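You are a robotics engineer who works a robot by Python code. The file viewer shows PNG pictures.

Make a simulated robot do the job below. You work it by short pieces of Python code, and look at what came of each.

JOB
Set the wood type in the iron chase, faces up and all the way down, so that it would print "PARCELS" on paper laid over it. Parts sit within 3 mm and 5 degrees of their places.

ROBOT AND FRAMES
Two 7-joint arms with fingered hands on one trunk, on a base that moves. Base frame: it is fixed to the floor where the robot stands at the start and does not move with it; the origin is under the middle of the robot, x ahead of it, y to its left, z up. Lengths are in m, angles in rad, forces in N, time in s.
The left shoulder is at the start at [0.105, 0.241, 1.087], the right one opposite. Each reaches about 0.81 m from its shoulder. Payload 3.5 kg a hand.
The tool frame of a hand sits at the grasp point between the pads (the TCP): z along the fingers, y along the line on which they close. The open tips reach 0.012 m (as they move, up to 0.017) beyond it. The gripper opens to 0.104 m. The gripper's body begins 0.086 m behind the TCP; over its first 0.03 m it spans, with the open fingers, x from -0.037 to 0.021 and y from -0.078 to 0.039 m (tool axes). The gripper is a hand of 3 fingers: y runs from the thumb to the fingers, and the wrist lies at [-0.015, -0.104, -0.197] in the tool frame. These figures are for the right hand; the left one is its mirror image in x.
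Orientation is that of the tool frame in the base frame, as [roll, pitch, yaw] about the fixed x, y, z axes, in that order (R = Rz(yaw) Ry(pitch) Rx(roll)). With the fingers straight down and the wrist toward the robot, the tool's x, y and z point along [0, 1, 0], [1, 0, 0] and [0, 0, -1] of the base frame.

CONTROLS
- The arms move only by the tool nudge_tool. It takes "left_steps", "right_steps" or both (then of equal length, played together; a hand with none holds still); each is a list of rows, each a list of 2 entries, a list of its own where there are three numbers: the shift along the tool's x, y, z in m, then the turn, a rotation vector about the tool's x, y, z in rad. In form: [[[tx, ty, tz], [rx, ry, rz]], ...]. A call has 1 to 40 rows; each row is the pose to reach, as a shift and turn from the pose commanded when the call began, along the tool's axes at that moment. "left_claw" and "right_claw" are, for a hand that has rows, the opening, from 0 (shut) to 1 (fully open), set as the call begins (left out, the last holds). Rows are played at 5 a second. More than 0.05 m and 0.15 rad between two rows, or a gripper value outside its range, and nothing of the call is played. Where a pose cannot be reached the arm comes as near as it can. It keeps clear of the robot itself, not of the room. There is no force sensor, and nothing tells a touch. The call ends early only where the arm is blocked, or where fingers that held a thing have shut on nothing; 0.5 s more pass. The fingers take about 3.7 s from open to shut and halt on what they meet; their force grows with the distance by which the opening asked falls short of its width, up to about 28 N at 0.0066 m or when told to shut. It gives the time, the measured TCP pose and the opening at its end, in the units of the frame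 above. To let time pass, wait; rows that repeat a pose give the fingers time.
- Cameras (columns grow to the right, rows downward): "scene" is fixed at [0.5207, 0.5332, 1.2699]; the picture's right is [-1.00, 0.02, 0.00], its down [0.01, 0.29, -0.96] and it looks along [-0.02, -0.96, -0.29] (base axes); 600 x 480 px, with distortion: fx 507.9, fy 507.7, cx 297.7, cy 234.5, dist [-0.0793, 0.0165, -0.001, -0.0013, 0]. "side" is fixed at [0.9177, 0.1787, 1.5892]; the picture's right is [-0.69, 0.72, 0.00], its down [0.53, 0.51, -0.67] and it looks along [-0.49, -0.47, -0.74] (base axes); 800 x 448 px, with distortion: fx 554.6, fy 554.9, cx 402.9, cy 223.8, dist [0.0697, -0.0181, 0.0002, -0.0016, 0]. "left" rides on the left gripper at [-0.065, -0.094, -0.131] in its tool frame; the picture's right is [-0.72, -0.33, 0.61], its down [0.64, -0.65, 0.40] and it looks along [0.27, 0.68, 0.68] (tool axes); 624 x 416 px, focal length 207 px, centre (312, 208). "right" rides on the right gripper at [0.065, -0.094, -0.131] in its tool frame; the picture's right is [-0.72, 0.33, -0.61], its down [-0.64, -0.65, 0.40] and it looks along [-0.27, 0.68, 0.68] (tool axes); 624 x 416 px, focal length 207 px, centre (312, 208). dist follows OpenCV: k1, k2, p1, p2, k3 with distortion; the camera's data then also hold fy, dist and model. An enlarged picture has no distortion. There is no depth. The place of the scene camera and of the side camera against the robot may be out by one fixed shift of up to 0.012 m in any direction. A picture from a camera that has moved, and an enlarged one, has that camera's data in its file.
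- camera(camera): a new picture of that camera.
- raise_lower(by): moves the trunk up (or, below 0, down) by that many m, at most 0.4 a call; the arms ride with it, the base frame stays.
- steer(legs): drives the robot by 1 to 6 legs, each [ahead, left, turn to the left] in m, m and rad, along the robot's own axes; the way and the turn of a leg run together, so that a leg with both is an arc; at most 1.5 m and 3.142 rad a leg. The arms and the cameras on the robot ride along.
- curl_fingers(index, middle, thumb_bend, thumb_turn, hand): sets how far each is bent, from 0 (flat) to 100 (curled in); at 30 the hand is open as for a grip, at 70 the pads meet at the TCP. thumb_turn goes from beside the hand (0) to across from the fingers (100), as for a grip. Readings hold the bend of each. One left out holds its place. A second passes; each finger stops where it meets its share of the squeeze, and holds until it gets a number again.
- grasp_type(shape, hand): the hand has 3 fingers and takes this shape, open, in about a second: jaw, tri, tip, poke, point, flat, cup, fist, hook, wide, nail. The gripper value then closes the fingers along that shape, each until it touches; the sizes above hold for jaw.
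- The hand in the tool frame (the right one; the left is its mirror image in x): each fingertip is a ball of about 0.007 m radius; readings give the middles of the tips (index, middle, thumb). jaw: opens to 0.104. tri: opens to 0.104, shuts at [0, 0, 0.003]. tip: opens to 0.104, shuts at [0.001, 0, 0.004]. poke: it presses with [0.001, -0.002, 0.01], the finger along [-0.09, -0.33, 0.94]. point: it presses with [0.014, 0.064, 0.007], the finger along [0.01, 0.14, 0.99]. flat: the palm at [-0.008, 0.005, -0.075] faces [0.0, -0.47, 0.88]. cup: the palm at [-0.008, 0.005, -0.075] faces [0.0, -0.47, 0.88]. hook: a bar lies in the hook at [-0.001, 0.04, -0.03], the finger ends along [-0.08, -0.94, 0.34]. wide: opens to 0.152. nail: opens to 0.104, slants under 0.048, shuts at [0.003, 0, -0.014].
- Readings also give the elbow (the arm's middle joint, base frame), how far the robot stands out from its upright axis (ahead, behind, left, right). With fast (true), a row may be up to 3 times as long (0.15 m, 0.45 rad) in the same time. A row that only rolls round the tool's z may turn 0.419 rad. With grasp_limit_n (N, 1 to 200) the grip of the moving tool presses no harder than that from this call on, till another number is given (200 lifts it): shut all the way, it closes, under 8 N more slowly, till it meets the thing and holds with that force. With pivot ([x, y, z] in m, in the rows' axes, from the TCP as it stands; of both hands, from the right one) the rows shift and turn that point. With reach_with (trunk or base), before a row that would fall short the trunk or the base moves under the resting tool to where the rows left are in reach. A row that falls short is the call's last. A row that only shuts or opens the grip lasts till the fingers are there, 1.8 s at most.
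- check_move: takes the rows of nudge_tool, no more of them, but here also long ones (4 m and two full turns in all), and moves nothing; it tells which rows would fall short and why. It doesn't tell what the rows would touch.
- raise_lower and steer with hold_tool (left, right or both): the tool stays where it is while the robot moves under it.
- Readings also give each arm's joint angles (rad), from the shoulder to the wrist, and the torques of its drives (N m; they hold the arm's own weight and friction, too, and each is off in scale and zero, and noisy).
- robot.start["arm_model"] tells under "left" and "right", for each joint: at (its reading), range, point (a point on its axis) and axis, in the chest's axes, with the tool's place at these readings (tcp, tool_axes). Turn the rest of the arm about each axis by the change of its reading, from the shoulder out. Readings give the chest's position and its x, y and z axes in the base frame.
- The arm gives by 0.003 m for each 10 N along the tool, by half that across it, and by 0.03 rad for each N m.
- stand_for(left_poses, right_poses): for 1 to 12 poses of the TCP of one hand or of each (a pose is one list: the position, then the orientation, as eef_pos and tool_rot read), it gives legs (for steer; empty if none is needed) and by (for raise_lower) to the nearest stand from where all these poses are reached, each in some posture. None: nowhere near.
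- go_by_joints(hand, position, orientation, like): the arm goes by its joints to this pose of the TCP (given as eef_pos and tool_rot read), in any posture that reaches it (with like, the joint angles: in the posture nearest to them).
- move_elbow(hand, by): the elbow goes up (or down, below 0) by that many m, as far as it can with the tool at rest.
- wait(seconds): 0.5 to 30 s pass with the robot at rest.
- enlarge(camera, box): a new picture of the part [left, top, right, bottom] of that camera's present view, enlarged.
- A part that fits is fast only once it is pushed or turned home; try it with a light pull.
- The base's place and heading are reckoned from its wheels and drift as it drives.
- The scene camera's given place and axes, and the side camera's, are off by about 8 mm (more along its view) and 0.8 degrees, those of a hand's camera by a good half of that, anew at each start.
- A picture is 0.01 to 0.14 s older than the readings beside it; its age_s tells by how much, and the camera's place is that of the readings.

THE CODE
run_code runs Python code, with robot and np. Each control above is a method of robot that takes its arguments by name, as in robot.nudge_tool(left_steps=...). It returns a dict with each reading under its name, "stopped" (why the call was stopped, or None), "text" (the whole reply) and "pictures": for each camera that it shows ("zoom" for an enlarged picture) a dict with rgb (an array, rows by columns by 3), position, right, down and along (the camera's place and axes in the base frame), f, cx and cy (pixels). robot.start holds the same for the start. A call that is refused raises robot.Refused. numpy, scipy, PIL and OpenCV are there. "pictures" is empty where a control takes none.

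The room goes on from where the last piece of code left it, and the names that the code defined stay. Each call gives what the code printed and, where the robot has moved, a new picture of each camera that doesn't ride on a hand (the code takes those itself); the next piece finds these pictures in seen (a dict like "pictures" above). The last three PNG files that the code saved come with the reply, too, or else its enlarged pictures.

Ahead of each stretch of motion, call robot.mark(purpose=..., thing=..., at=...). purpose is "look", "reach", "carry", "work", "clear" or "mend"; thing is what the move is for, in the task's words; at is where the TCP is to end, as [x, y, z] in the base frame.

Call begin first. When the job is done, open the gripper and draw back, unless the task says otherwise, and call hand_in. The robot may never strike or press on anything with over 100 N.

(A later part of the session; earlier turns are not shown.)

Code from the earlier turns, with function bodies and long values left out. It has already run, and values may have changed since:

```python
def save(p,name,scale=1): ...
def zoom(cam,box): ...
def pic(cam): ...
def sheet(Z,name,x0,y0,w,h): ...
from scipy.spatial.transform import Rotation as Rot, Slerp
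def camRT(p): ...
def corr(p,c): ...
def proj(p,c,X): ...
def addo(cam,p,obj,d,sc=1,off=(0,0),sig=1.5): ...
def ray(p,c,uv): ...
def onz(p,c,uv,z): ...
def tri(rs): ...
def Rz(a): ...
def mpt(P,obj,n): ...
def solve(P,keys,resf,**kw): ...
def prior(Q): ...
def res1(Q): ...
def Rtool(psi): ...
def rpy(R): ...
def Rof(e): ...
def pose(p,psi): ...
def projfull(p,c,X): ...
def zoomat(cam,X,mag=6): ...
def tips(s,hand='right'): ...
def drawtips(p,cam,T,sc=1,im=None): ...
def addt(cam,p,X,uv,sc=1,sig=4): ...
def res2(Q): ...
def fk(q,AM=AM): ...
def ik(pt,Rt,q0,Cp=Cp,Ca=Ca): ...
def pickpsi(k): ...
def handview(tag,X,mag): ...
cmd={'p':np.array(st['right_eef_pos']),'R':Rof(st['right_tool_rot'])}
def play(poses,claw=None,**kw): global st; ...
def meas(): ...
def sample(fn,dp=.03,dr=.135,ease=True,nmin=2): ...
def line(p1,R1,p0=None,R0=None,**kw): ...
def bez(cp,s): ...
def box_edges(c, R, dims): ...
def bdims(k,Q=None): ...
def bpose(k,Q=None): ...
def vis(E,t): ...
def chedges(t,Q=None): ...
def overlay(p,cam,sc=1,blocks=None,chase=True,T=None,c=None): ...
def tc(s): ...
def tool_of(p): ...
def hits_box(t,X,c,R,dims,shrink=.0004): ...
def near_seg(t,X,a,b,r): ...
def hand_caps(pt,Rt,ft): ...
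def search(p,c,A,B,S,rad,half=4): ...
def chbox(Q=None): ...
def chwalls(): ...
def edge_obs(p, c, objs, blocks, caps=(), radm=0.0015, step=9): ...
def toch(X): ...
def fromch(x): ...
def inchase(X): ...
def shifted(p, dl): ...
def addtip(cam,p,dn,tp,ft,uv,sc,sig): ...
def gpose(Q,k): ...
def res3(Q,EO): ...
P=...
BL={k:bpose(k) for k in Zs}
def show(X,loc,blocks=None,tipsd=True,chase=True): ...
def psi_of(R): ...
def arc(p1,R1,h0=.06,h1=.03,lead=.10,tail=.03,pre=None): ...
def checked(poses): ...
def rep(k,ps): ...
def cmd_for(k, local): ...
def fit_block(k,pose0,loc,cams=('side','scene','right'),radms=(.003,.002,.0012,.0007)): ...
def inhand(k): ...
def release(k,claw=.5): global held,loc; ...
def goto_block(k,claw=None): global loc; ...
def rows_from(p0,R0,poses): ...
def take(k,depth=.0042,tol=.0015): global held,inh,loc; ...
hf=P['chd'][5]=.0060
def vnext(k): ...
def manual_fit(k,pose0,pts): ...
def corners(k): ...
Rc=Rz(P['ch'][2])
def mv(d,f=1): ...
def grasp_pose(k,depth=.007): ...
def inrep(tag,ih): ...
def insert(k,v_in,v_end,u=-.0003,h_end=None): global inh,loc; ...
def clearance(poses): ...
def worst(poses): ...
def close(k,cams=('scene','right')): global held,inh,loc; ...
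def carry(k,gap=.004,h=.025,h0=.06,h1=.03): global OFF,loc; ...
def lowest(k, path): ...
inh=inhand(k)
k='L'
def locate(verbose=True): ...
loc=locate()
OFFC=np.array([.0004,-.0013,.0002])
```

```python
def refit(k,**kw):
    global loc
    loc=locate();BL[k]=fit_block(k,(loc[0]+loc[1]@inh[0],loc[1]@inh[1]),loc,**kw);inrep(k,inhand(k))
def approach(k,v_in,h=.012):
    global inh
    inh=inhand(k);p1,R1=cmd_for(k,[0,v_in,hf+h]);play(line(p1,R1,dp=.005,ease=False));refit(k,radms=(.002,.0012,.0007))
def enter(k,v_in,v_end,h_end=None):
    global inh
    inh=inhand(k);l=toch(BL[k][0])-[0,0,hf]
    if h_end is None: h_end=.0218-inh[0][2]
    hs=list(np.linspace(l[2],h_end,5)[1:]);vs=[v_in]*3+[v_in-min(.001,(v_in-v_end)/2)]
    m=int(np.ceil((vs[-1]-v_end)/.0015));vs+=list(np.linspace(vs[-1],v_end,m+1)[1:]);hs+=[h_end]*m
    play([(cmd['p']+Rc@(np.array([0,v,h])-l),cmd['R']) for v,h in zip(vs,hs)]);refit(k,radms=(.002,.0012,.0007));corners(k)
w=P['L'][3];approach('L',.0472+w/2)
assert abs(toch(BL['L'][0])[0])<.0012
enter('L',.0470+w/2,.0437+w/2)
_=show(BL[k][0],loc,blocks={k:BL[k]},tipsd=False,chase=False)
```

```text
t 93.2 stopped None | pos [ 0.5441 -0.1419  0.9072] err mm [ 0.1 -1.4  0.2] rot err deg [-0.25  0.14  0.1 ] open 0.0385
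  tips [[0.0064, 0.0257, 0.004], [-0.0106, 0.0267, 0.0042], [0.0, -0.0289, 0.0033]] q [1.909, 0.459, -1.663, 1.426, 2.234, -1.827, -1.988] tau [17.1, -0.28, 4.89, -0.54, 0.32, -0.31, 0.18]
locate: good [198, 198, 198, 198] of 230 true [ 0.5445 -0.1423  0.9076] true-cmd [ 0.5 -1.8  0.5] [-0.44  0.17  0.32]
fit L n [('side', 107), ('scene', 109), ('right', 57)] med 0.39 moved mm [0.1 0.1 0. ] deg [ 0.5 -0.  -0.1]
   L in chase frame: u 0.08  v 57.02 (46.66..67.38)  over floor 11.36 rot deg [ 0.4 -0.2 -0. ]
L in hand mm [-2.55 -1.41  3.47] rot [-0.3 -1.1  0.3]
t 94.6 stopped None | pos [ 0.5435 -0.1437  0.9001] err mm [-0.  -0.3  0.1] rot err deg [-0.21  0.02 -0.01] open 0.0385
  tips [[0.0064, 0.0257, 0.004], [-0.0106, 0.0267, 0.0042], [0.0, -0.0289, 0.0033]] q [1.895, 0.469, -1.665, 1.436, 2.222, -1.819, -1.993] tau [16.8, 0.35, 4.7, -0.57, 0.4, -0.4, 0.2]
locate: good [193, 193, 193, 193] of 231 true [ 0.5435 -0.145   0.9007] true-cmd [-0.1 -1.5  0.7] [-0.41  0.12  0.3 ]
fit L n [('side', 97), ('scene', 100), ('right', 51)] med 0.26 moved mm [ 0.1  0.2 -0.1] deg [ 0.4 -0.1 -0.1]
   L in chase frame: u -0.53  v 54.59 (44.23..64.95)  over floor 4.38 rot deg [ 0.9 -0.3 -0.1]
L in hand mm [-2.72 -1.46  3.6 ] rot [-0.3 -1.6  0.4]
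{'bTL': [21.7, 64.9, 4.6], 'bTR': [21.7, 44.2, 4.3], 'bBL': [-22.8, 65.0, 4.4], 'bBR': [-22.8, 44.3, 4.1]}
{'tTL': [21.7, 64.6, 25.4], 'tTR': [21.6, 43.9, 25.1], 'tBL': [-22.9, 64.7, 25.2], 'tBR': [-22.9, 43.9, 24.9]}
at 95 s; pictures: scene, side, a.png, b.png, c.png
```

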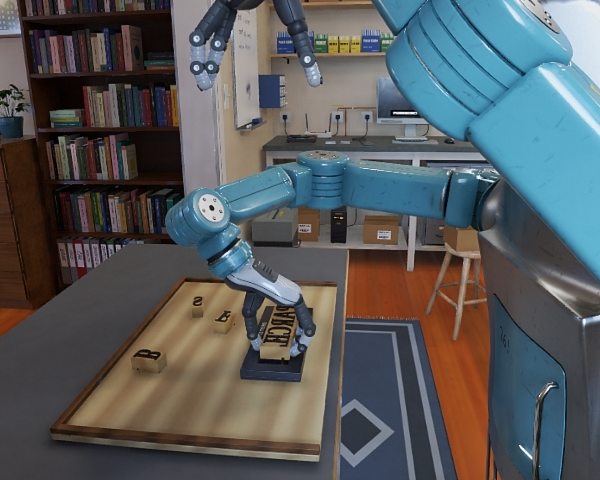

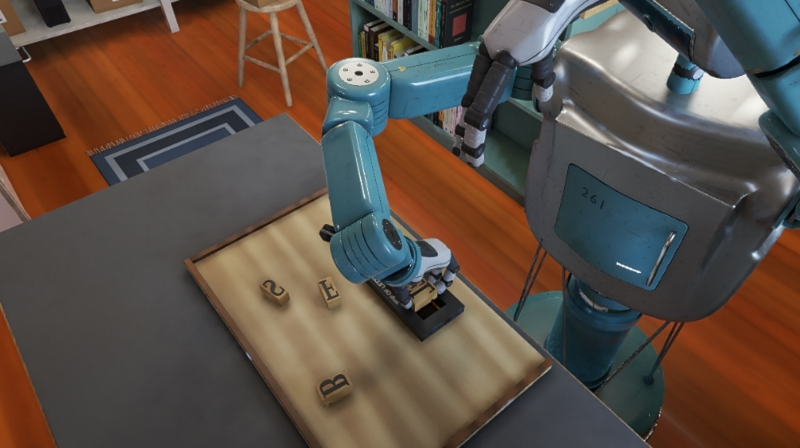

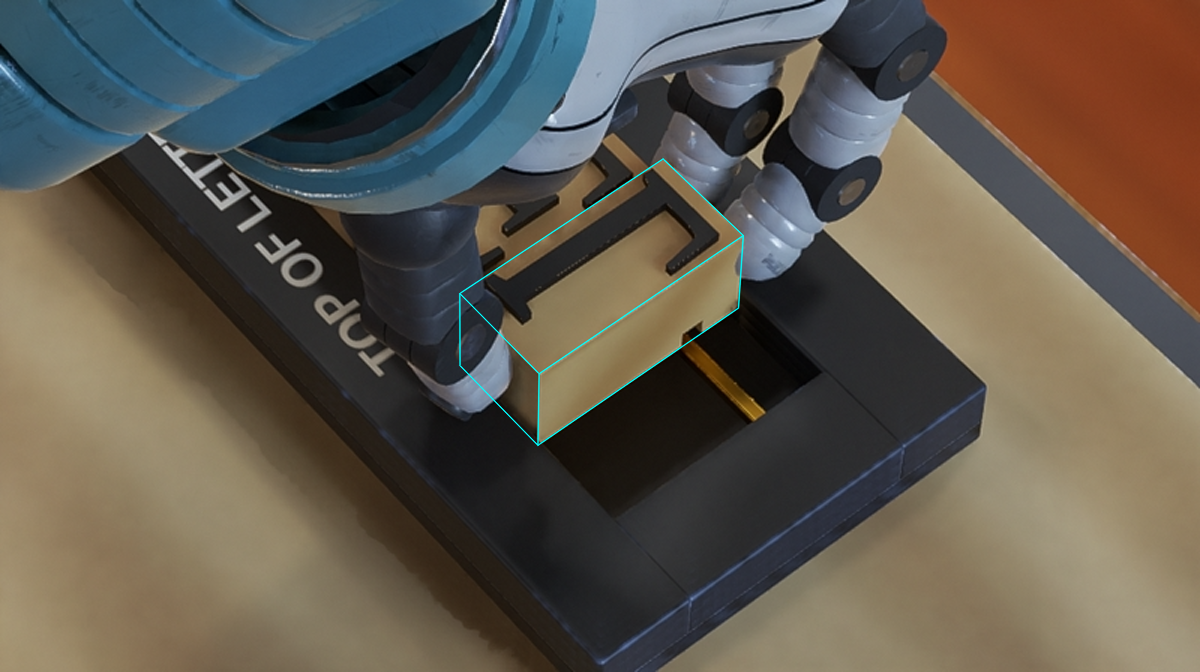

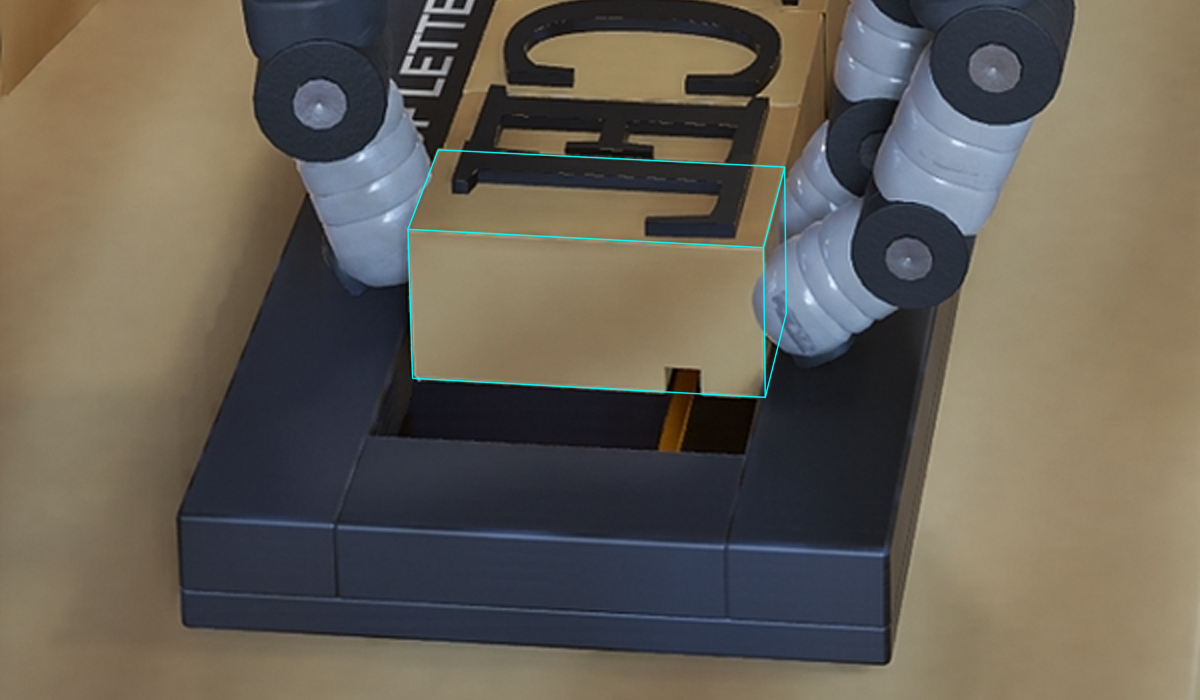

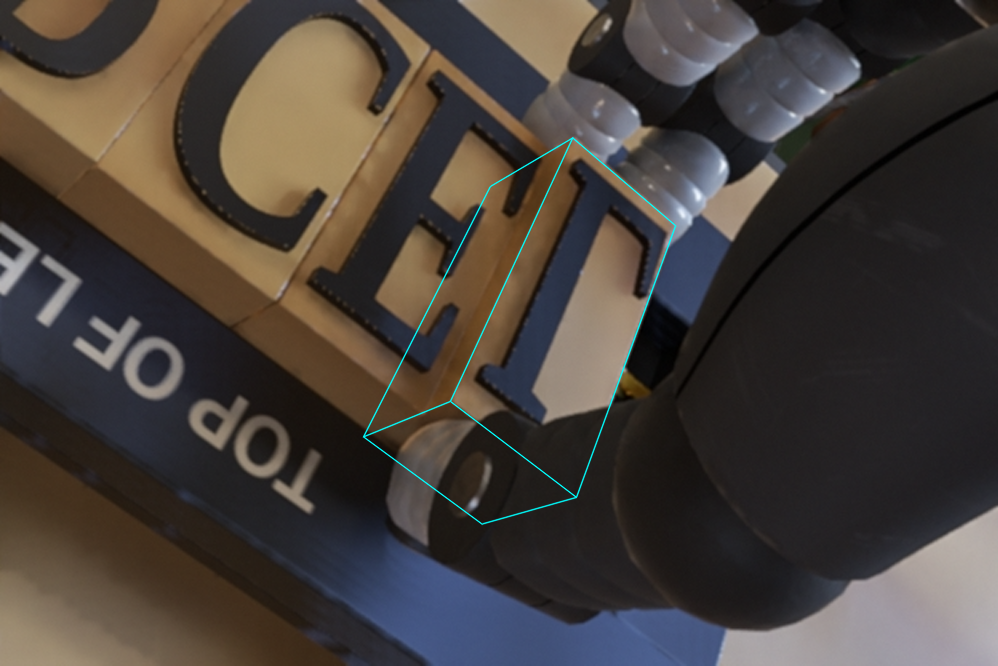

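```python
BL['E']=(fromch([0,.0326,hf]),Rc)
release('L',.58)
_=show(BL[k][0],loc,blocks={k:BL[k]},tipsd=False,chase=True)
```

```text
t 96.2 stopped None | pos [ 0.5434 -0.1435  0.9002] err mm [-0.1 -0.1  0.2] rot err deg [-0.25  0.14  0.1 ] open 0.0615
  tips [[0.0061, 0.037, 0.004], [-0.0093, 0.0396, 0.004], [-0.0003, -0.0377, 0.0027]] q [1.895, 0.468, -1.665, 1.436, 2.222, -1.819, -1.993] tau [16.88, 0.46, 4.64, -0.62, 0.35, -0.35, 0.14]
locate: good [200, 200, 200, 200] of 232 true [ 0.5434 -0.1448  0.9008] true-cmd [-0.2 -1.3  0.8] [-0.43  0.17  0.33]
fit L n [('side', 90), ('scene', 80), ('right', 30)] med 0.26 moved mm [-0.  -0.4  0.1] deg [ 0.8  0.2 -0.2]
   L in chase frame: u -0.60  v 54.43 (44.07..64.79)  over floor 0.07 rot deg [ 0.8  0.3 -0.2]
at 96 s; pictures: scene, side, a.png, b.png, c.png
```

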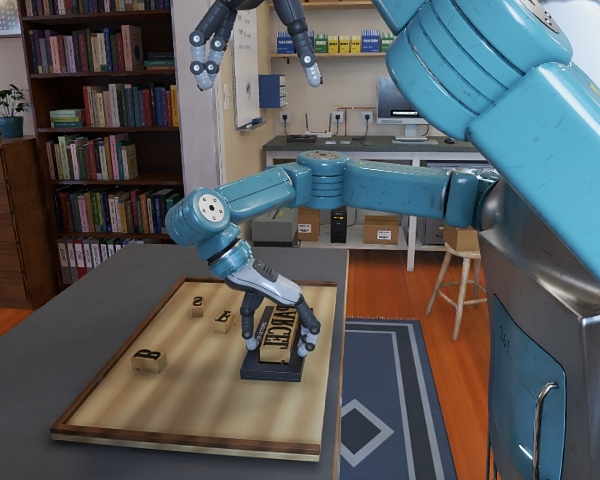

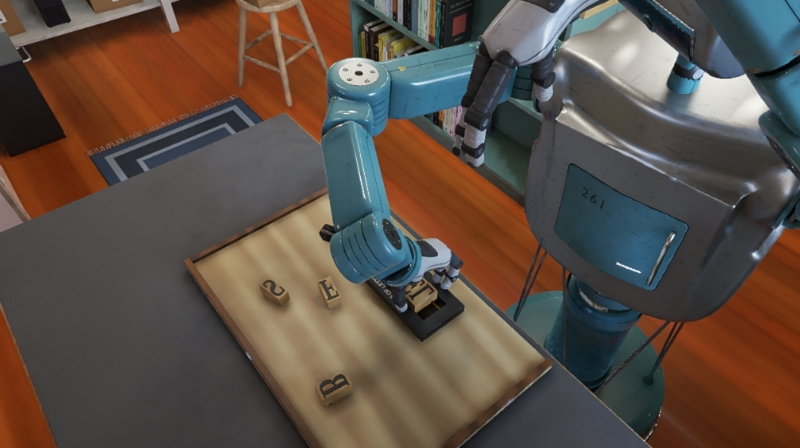

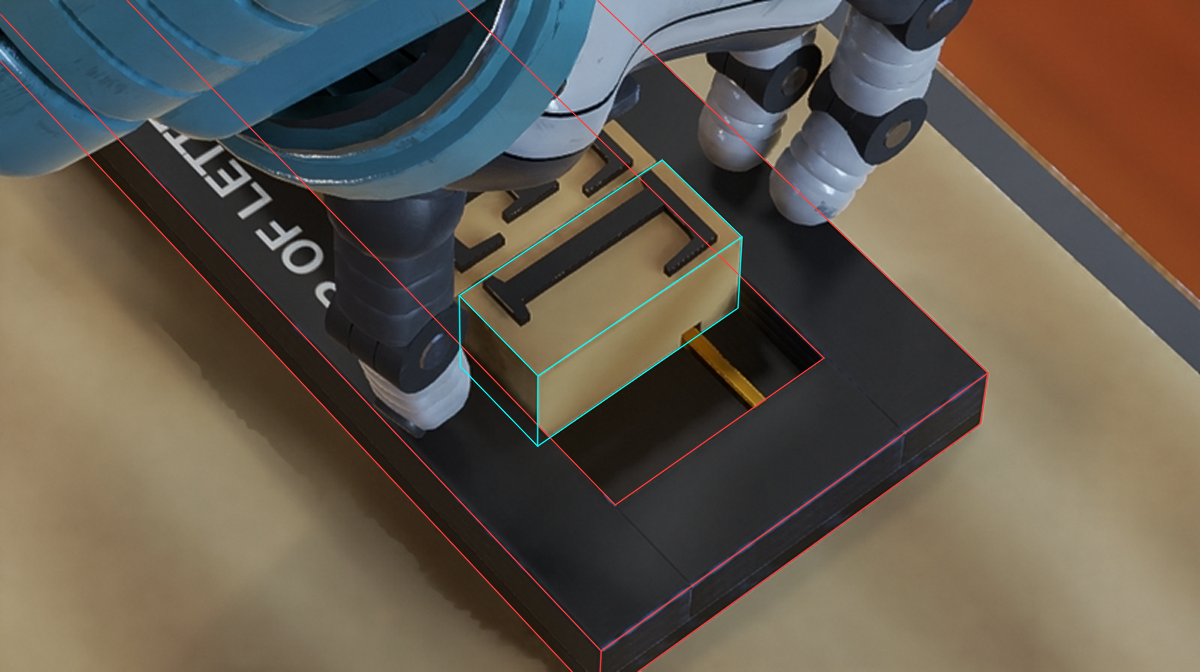

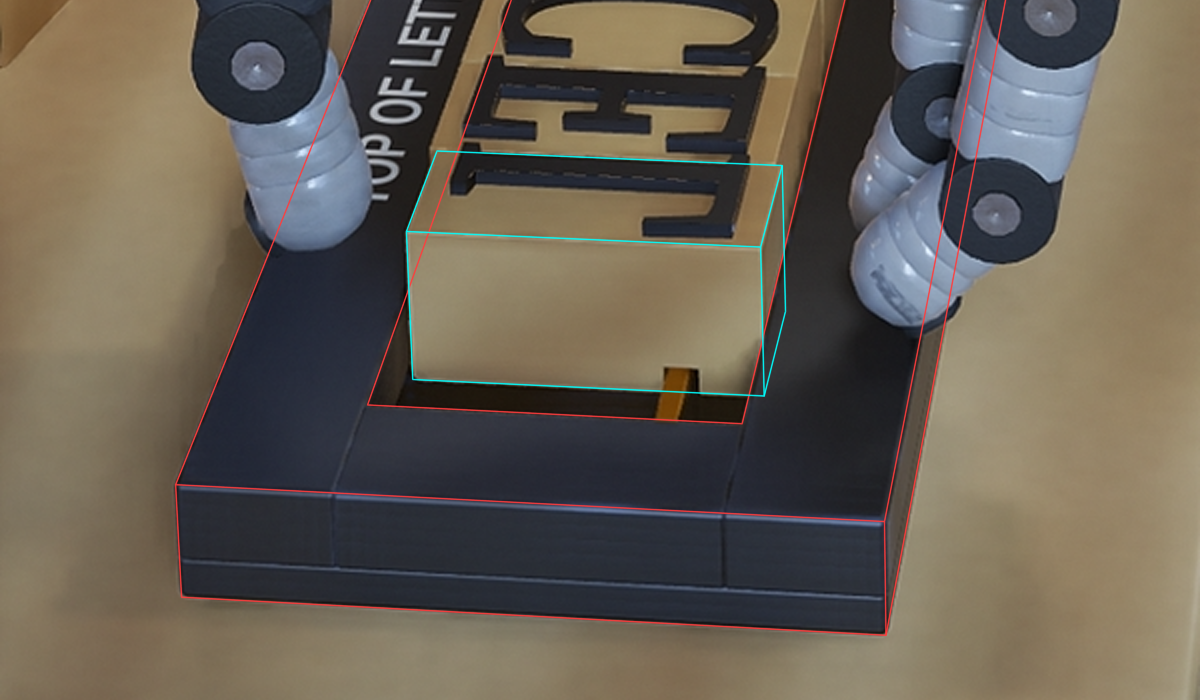

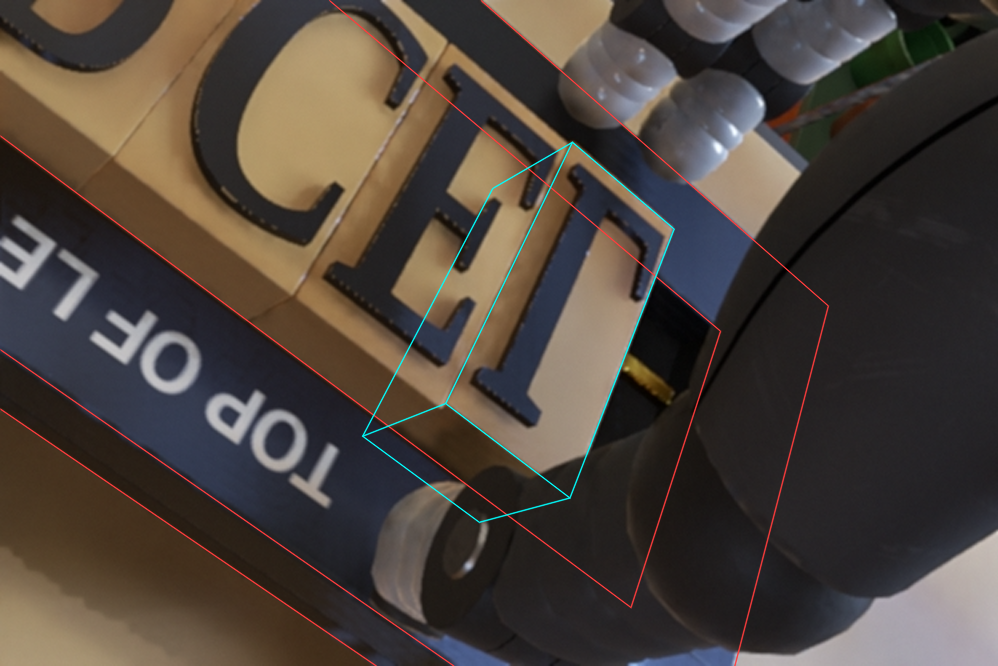

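```python
OFF=np.array([.0005,-.0007,.0003]);k='S'
g,Rg=grasp_pose(k)
robot.mark(purpose='reach',thing='wood type S',at=[float(a) for a in g])
pth=arc(g+[0,0,.026]-OFF,Rg,.075,.03)
checked(pth+[(g-OFF,Rg)])
play(pth)
loc=locate();print('want',g)
_=show(BL[k][0]+[0,0,.02],loc,blocks={k:BL[k]},chase=False)
```

```text
16 rows: every row is in reach
t 99.5 stopped None | pos [ 0.6901 -0.316   0.9156] err mm [ 1.2 -0.7 -0.4] rot err deg [-0.27  0.03 -0.12] open 0.0613
  tips [[0.0061, 0.037, 0.004], [-0.0107, 0.0374, 0.0042], [-0.0003, -0.0377, 0.0027]] q [1.887, 0.682, -1.637, 0.754, 2.267, -1.609, -1.569] tau [18.33, 0.34, 4.02, -0.34, 0.48, -0.01, 0.13]
locate: good [167, 167, 167, 169] of 185 true [ 0.6891 -0.3155  0.9172] true-cmd [ 0.2 -0.2  1.2] [-0.15  0.26  0.01]
want [ 0.6894 -0.316   0.8903]
at 100 s; pictures: scene, side, a.png, b.png, c.png
```

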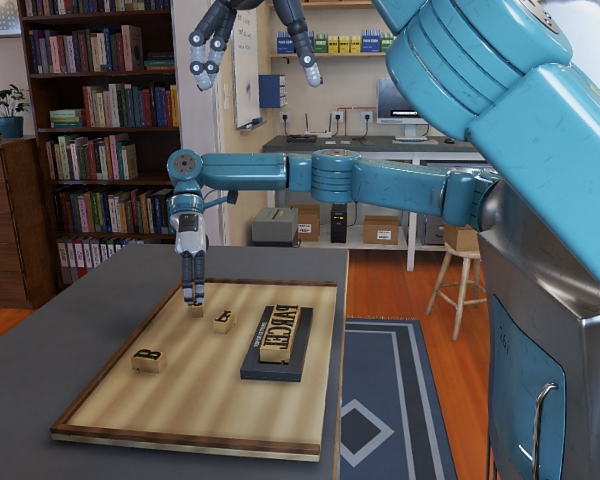

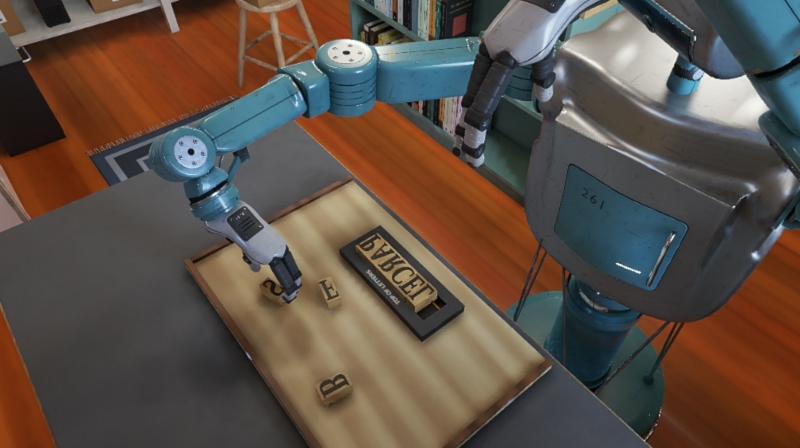

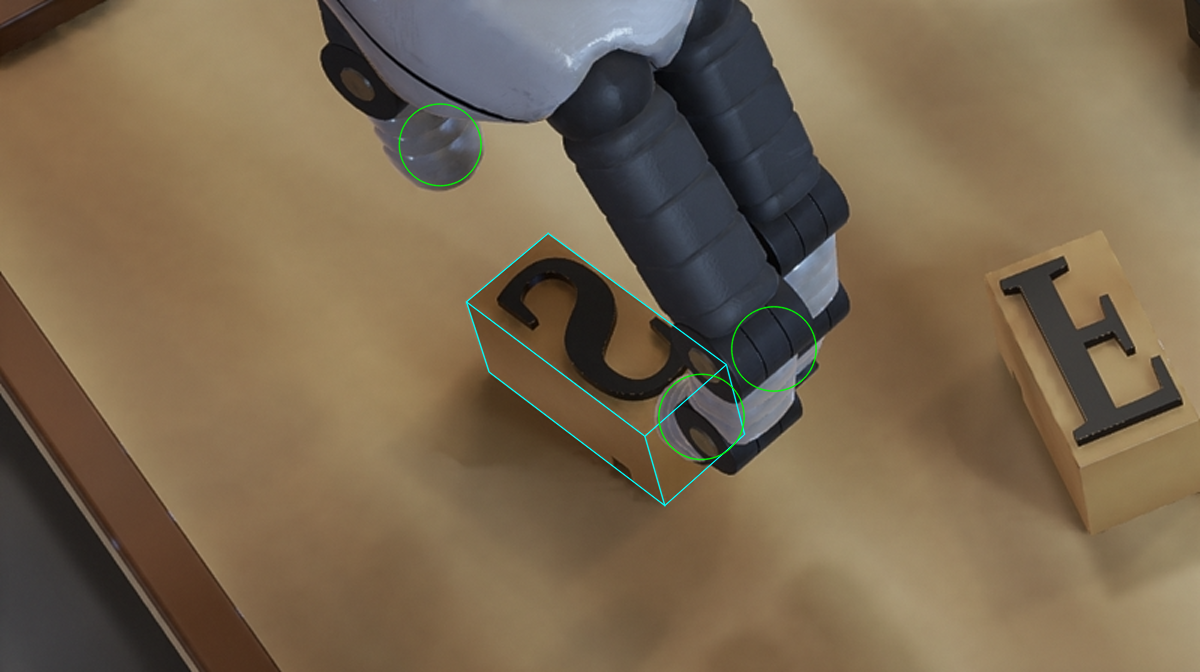

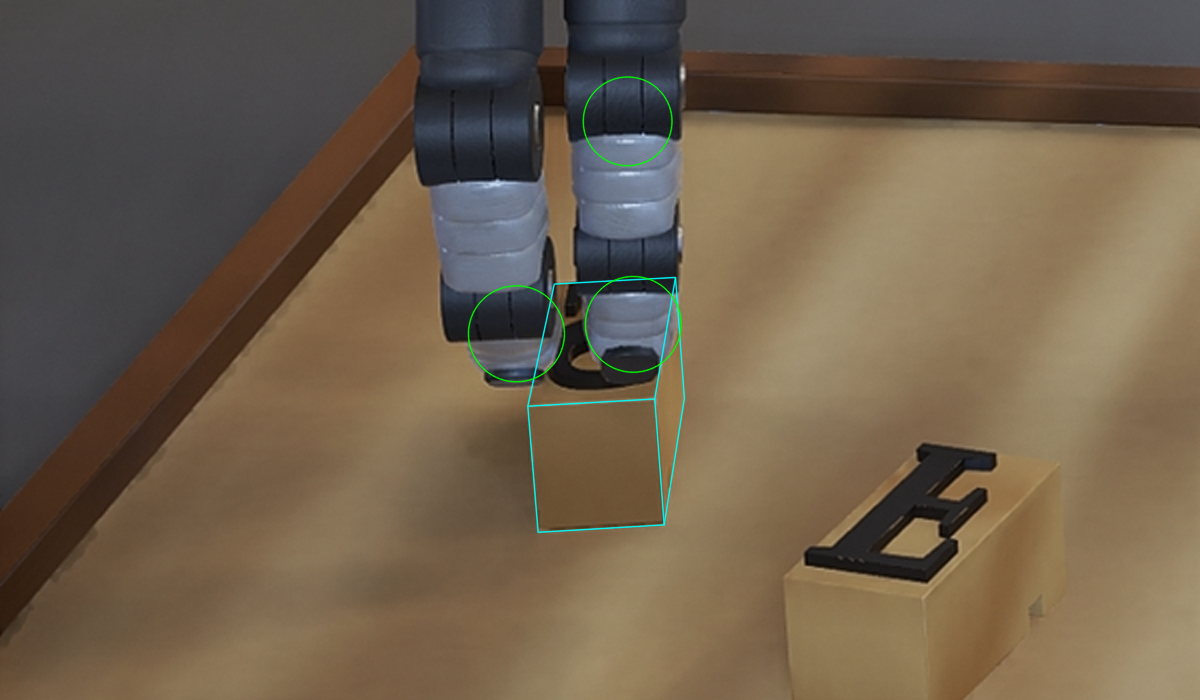

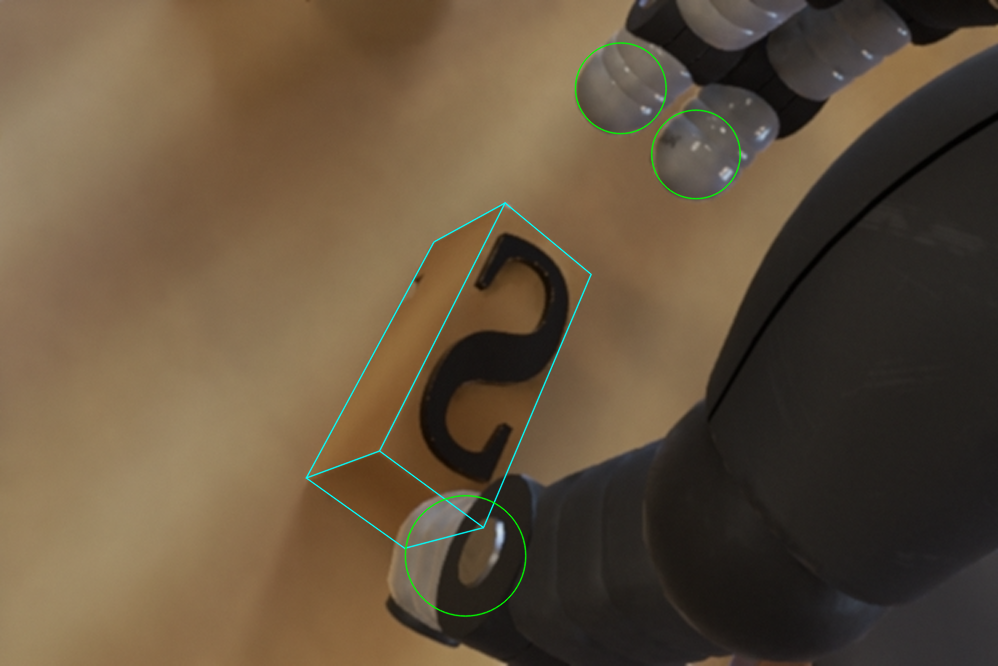

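```python
g,Rg=grasp_pose(k,.0074);g=g+Rg@[.0003,0,0]
play(line(g-(loc[0]-cmd['p']),Rg,dp=.012))
loc=locate();print('grasp error',np.round(Rg.T@(loc[0]-g)*1e3,1));inrep(k,inhand(k))
_=show(BL[k][0]+[0,0,.01],loc,blocks={k:BL[k]},chase=False)
```

```text
t 100.6 stopped None | pos [ 0.6891 -0.3165  0.8887] err mm [ 0.2 -0.7  0. ] rot err deg [-0.2  -0.08  0.05] open 0.0613
  tips [[0.0061, 0.037, 0.004], [-0.0107, 0.0374, 0.0042], [-0.0003, -0.0377, 0.0027]] q [1.859, 0.691, -1.691, 0.775, 2.304, -1.55, -1.604] tau [17.79, -0.47, 4.26, -1.05, 0.46, -0.03, 0.1]
locate: good [184, 184, 184, 184] of 208 true [ 0.6885 -0.3154  0.89  ] true-cmd [-0.4  0.3  1.3] [-0.14  0.18  0.15]
grasp error [ 0.6  0.6 -0. ]
S in hand mm [-3.16 -1.62  3.2 ] rot [-0.1 -0.2  0.1]
at 101 s; pictures: scene, side, a.png, b.png, c.png
```

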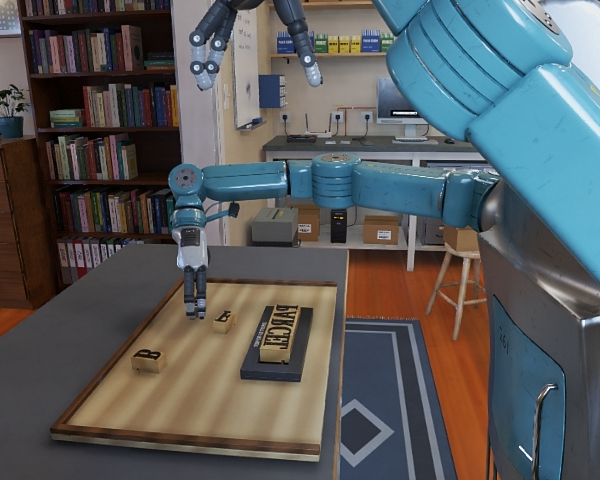

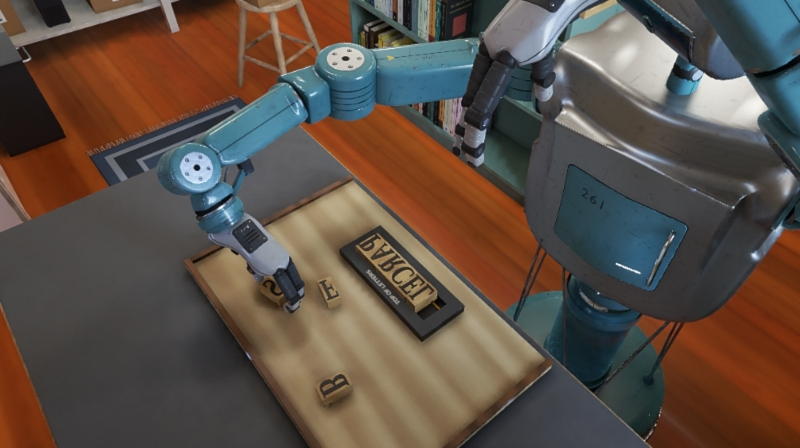

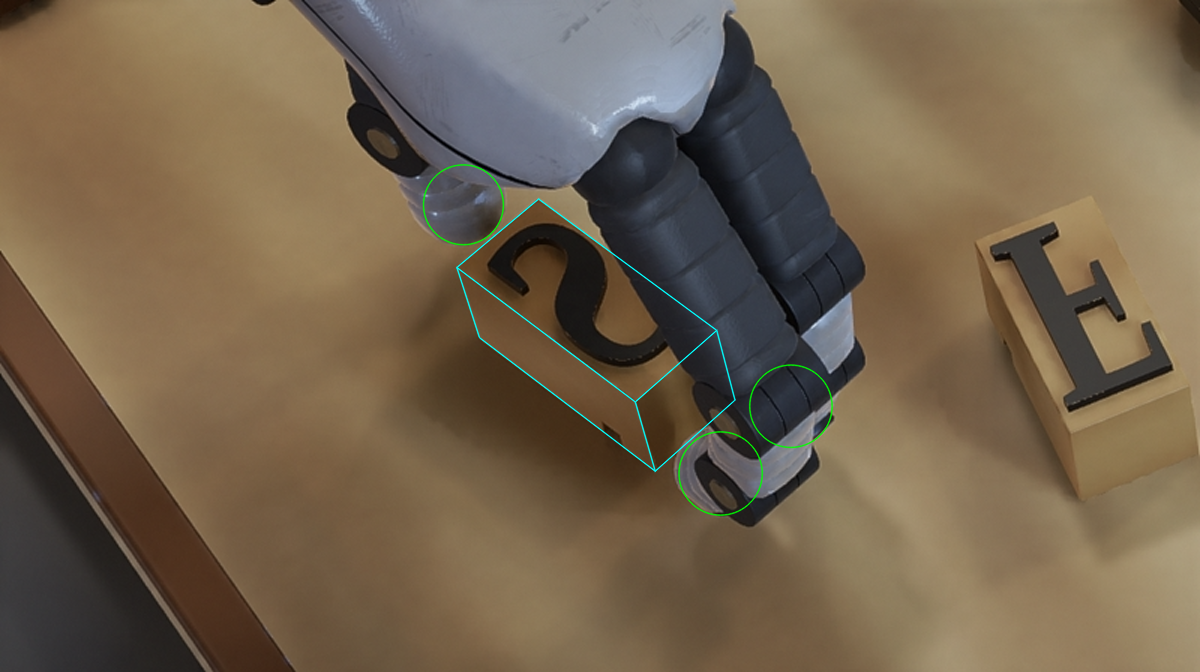

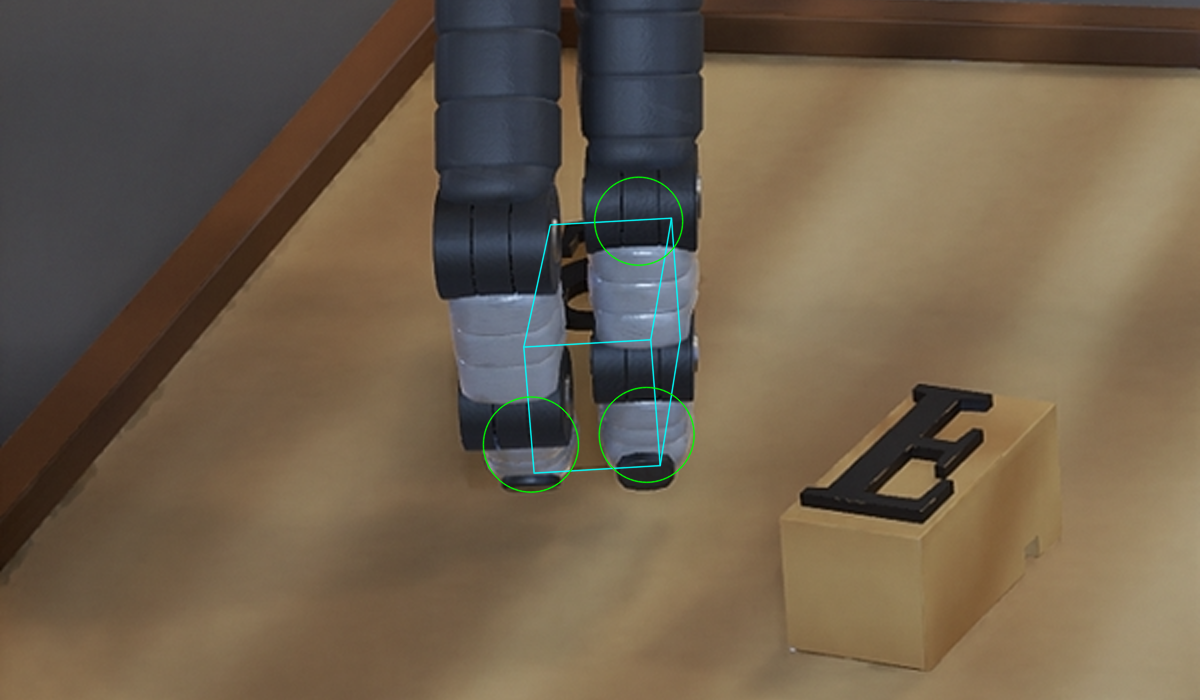

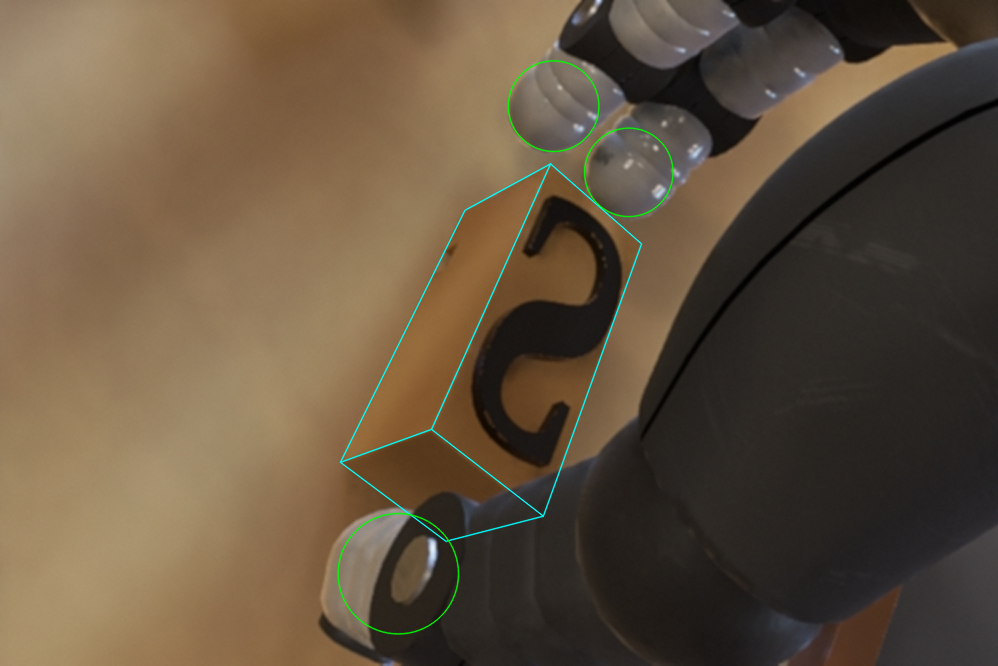

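```python
p1=cmd['p']+Rg@[-.0008,-.0004,0];OFF=loc[0]-cmd['p']
play([(p1,Rg)]*4,claw=.33,grasp_limit_n=12)
held=k;loc=locate();BL[k]=fit_block(k,BL[k],loc,('side','right'),radms=(.002,.0012,.0007));inh=inhand(k);inrep(k,inh)
_=show(BL[k][0]+[0,0,.01],loc,blocks={k:BL[k]},chase=False,tipsd=False)
```

```text
t 102.2 stopped None | pos [ 0.6903 -0.3179  0.8894] err mm [ 0.6 -1.8  0.7] rot err deg [-0.2  -0.08  0.05] open 0.0402
  tips [[0.006, 0.027, 0.0038], [-0.0117, 0.027, 0.0043], [0.0006, -0.0274, 0.0029]] q [1.857, 0.688, -1.689, 0.766, 2.302, -1.553, -1.609] tau [18.19, 0.0, 3.89, -0.7, 0.45, -0.12, 0.14]
locate: good [139, 139, 139, 139] of 152 true [ 0.6891 -0.3162  0.89  ] true-cmd [-0.6 -0.1  1.3] [-0.16  0.12  0.13]
fit S n [('side', 33), ('right', 75)] med 0.34 moved mm [0.3 0.3 0.8] deg [-0.5  1.7 -1.1]
S in hand mm [-2.87 -0.5   2.46] rot [0.2 1.6 1.2]
at 102 s; pictures: scene, side, a.png, b.png, c.png
```

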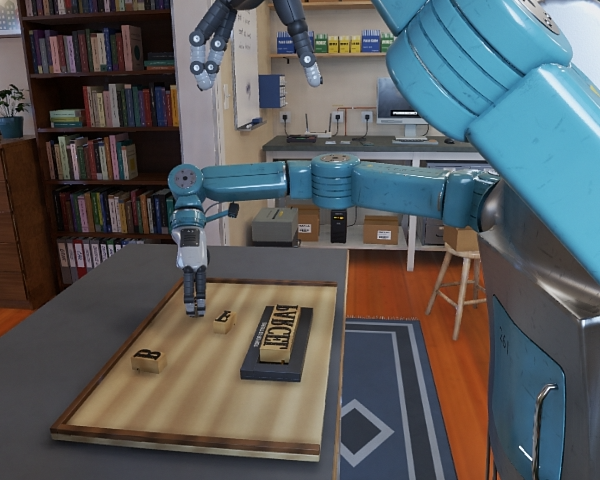

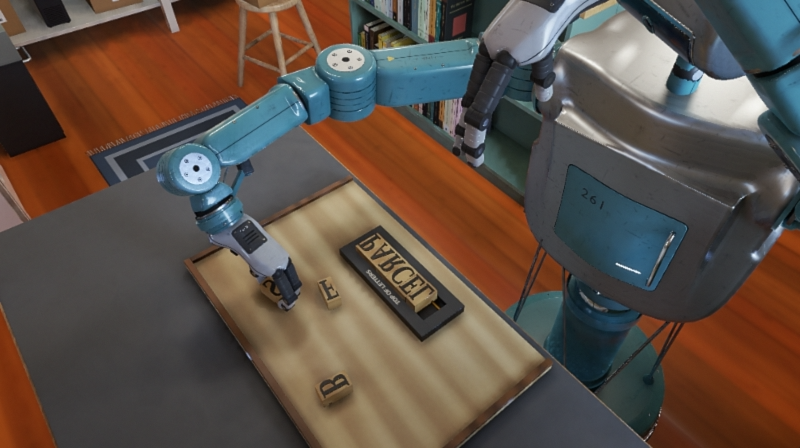

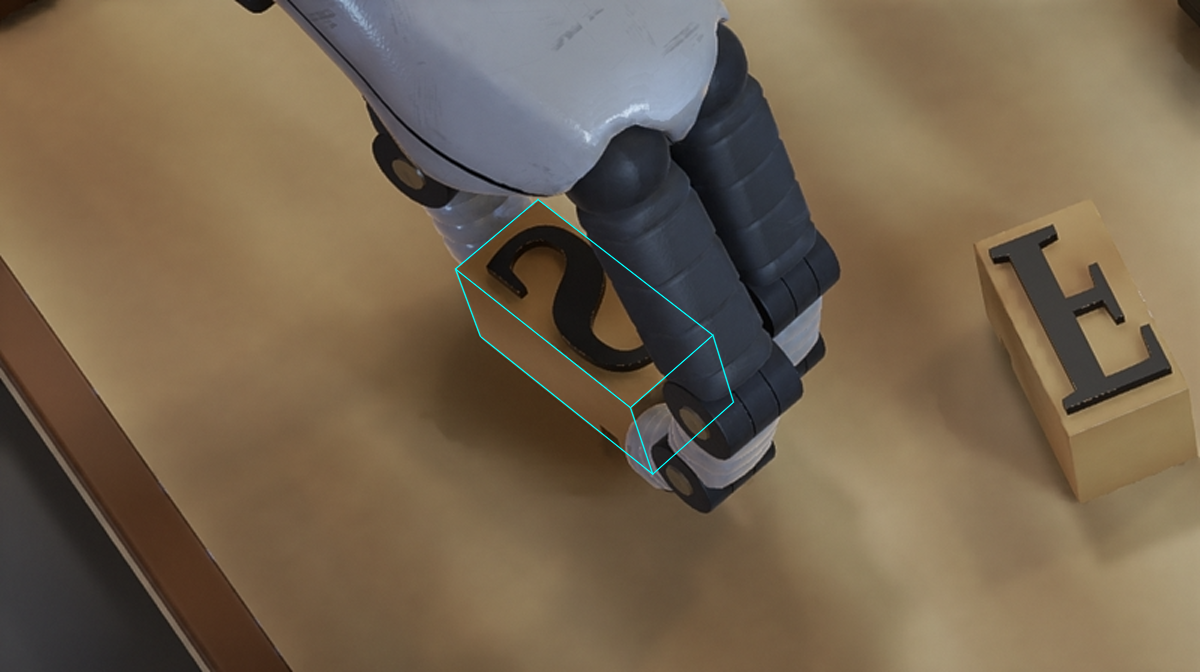

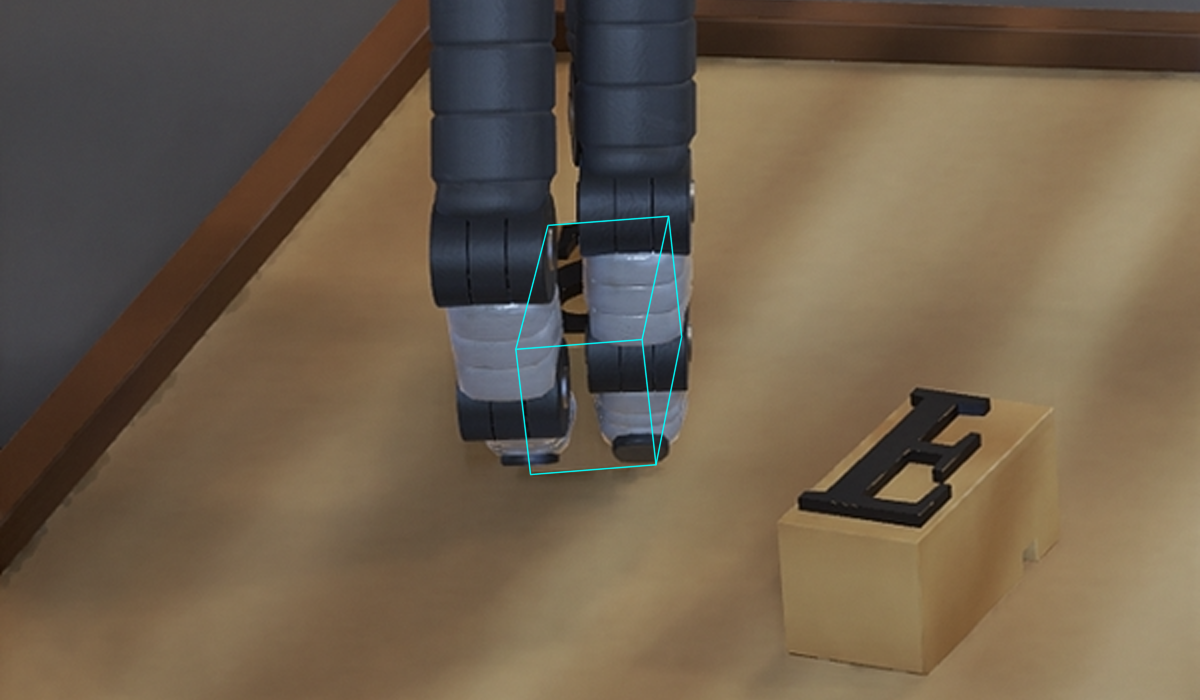

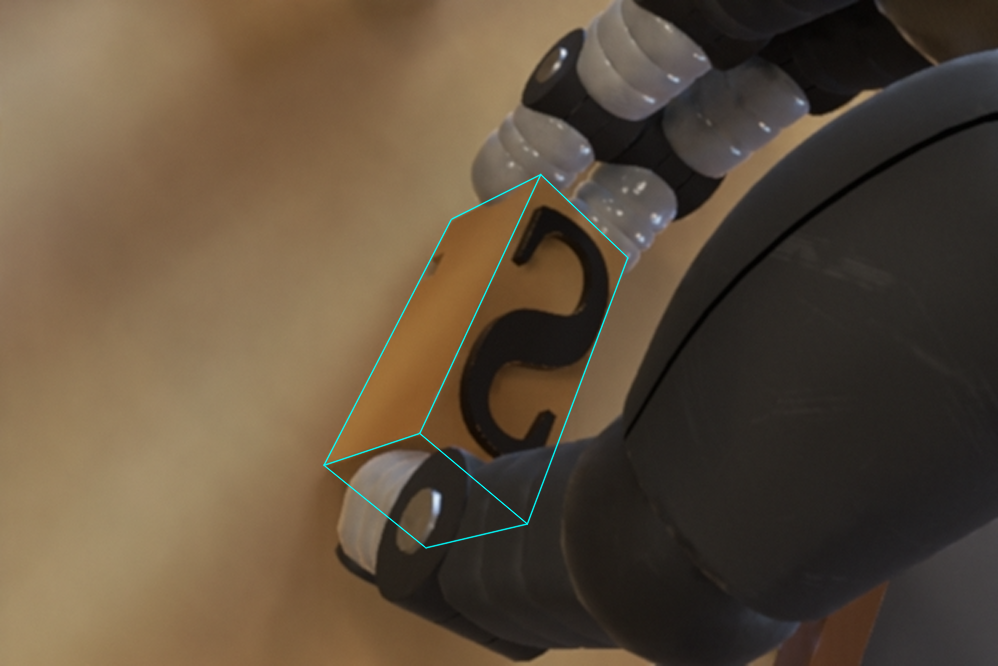

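```python
vS=(.0648+P['chd'][3]/2)/2
p1,R1=cmd_for(k,[0,vS+.001,hf+.029]);p1=p1+(loc[0]-cmd['p'])-OFFC
robot.mark(purpose='carry',thing='wood type S',at=[float(a) for a in cmd_for(k,[0,vS,hf+.005])[0]])
path=checked(arc(p1,R1,.07,.04))
play(path[:1]);i0=inh
refit(k,cams=('side','right'));i1=inhand(k)
dr=np.degrees(Rot.from_matrix(i0[1].T@i1[1]).magnitude());print('turned in grip',dr)
if dr<3 and np.linalg.norm(i0[0]-i1[0])<.0018:
    inh=i1;play(path[1:]);OFF=OFFC;refit(k);corners(k)
_=show(BL[k][0],loc,blocks={j:BL[j] for j in 'SL'},tipsd=False)
```

```text
15 rows: every row is in reach
t 102.8 stopped None | pos [ 0.688  -0.3177  0.9007] err mm [-1.6 -1.8  0.3] rot err deg [-0.2  -0.08  0.05] open 0.0402
  tips [[0.006, 0.027, 0.0038], [-0.0117, 0.027, 0.0043], [0.0006, -0.0274, 0.0029]] q [1.876, 0.693, -1.681, 0.777, 2.297, -1.571, -1.59] tau [18.21, -0.62, 3.99, -0.95, 0.48, -0.18, 0.13]
locate: good [134, 134, 134, 134] of 147 true [ 0.6878 -0.3164  0.9019] true-cmd [-1.8 -0.5  1.5] [-0.19  0.14  0.15]
fit S n [('side', 48), ('right', 71)] med 0.39 moved mm [-0.   0.1  0. ] deg [-0.1 -0.  -0.1]
S in hand mm [-2.87 -0.42  2.43] rot [0.3 1.6 1.3]
turned in grip 0.15259552844985896
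t 105.9 stopped None | pos [ 0.548  -0.1228  0.9235] err mm [ 0.6 -0.5 -0.4] rot err deg [-0.14 -0.21 -0.08] open 0.0402
  tips [[0.006, 0.027, 0.0038], [-0.0117, 0.027, 0.0043], [0.0006, -0.0274, 0.0029]] q [1.922, 0.412, -1.632, 1.375, 2.271, -1.85, -1.997] tau [17.73, 0.76, 4.87, -0.53, 0.4, -0.26, 0.19]
locate: good [181, 181, 181, 181] of 197 true [ 0.5471 -0.1234  0.9246] true-cmd [-0.4 -1.1  0.6] [-0.37  0.02  0.13]
fit S n [('side', 113), ('scene', 101), ('right', 85)] med 0.51 moved mm [ 0.4 -0.2  0.5] deg [0.3 0.1 0.8]
   S in chase frame: u -0.56  v 76.38 (67.03..85.74)  over floor 29.97 rot deg [0.1 0.1 0.8]
S in hand mm [-2.74 -0.78  1.91] rot [0.2 1.3 0.5]
{'bTL': [21.6, 86.0, 29.9], 'bTR': [21.8, 67.3, 29.9], 'bBL': [-22.9, 85.4, 30.0], 'bBR': [-22.7, 66.7, 30.0]}
{'tTL': [21.6, 86.0, 50.7], 'tTR': [21.9, 67.3, 50.7], 'tBL': [-22.9, 85.4, 50.8], 'tBR': [-22.6, 66.7, 50.8]}
at 106 s; pictures: scene, side, a.png, b.png, c.png
```

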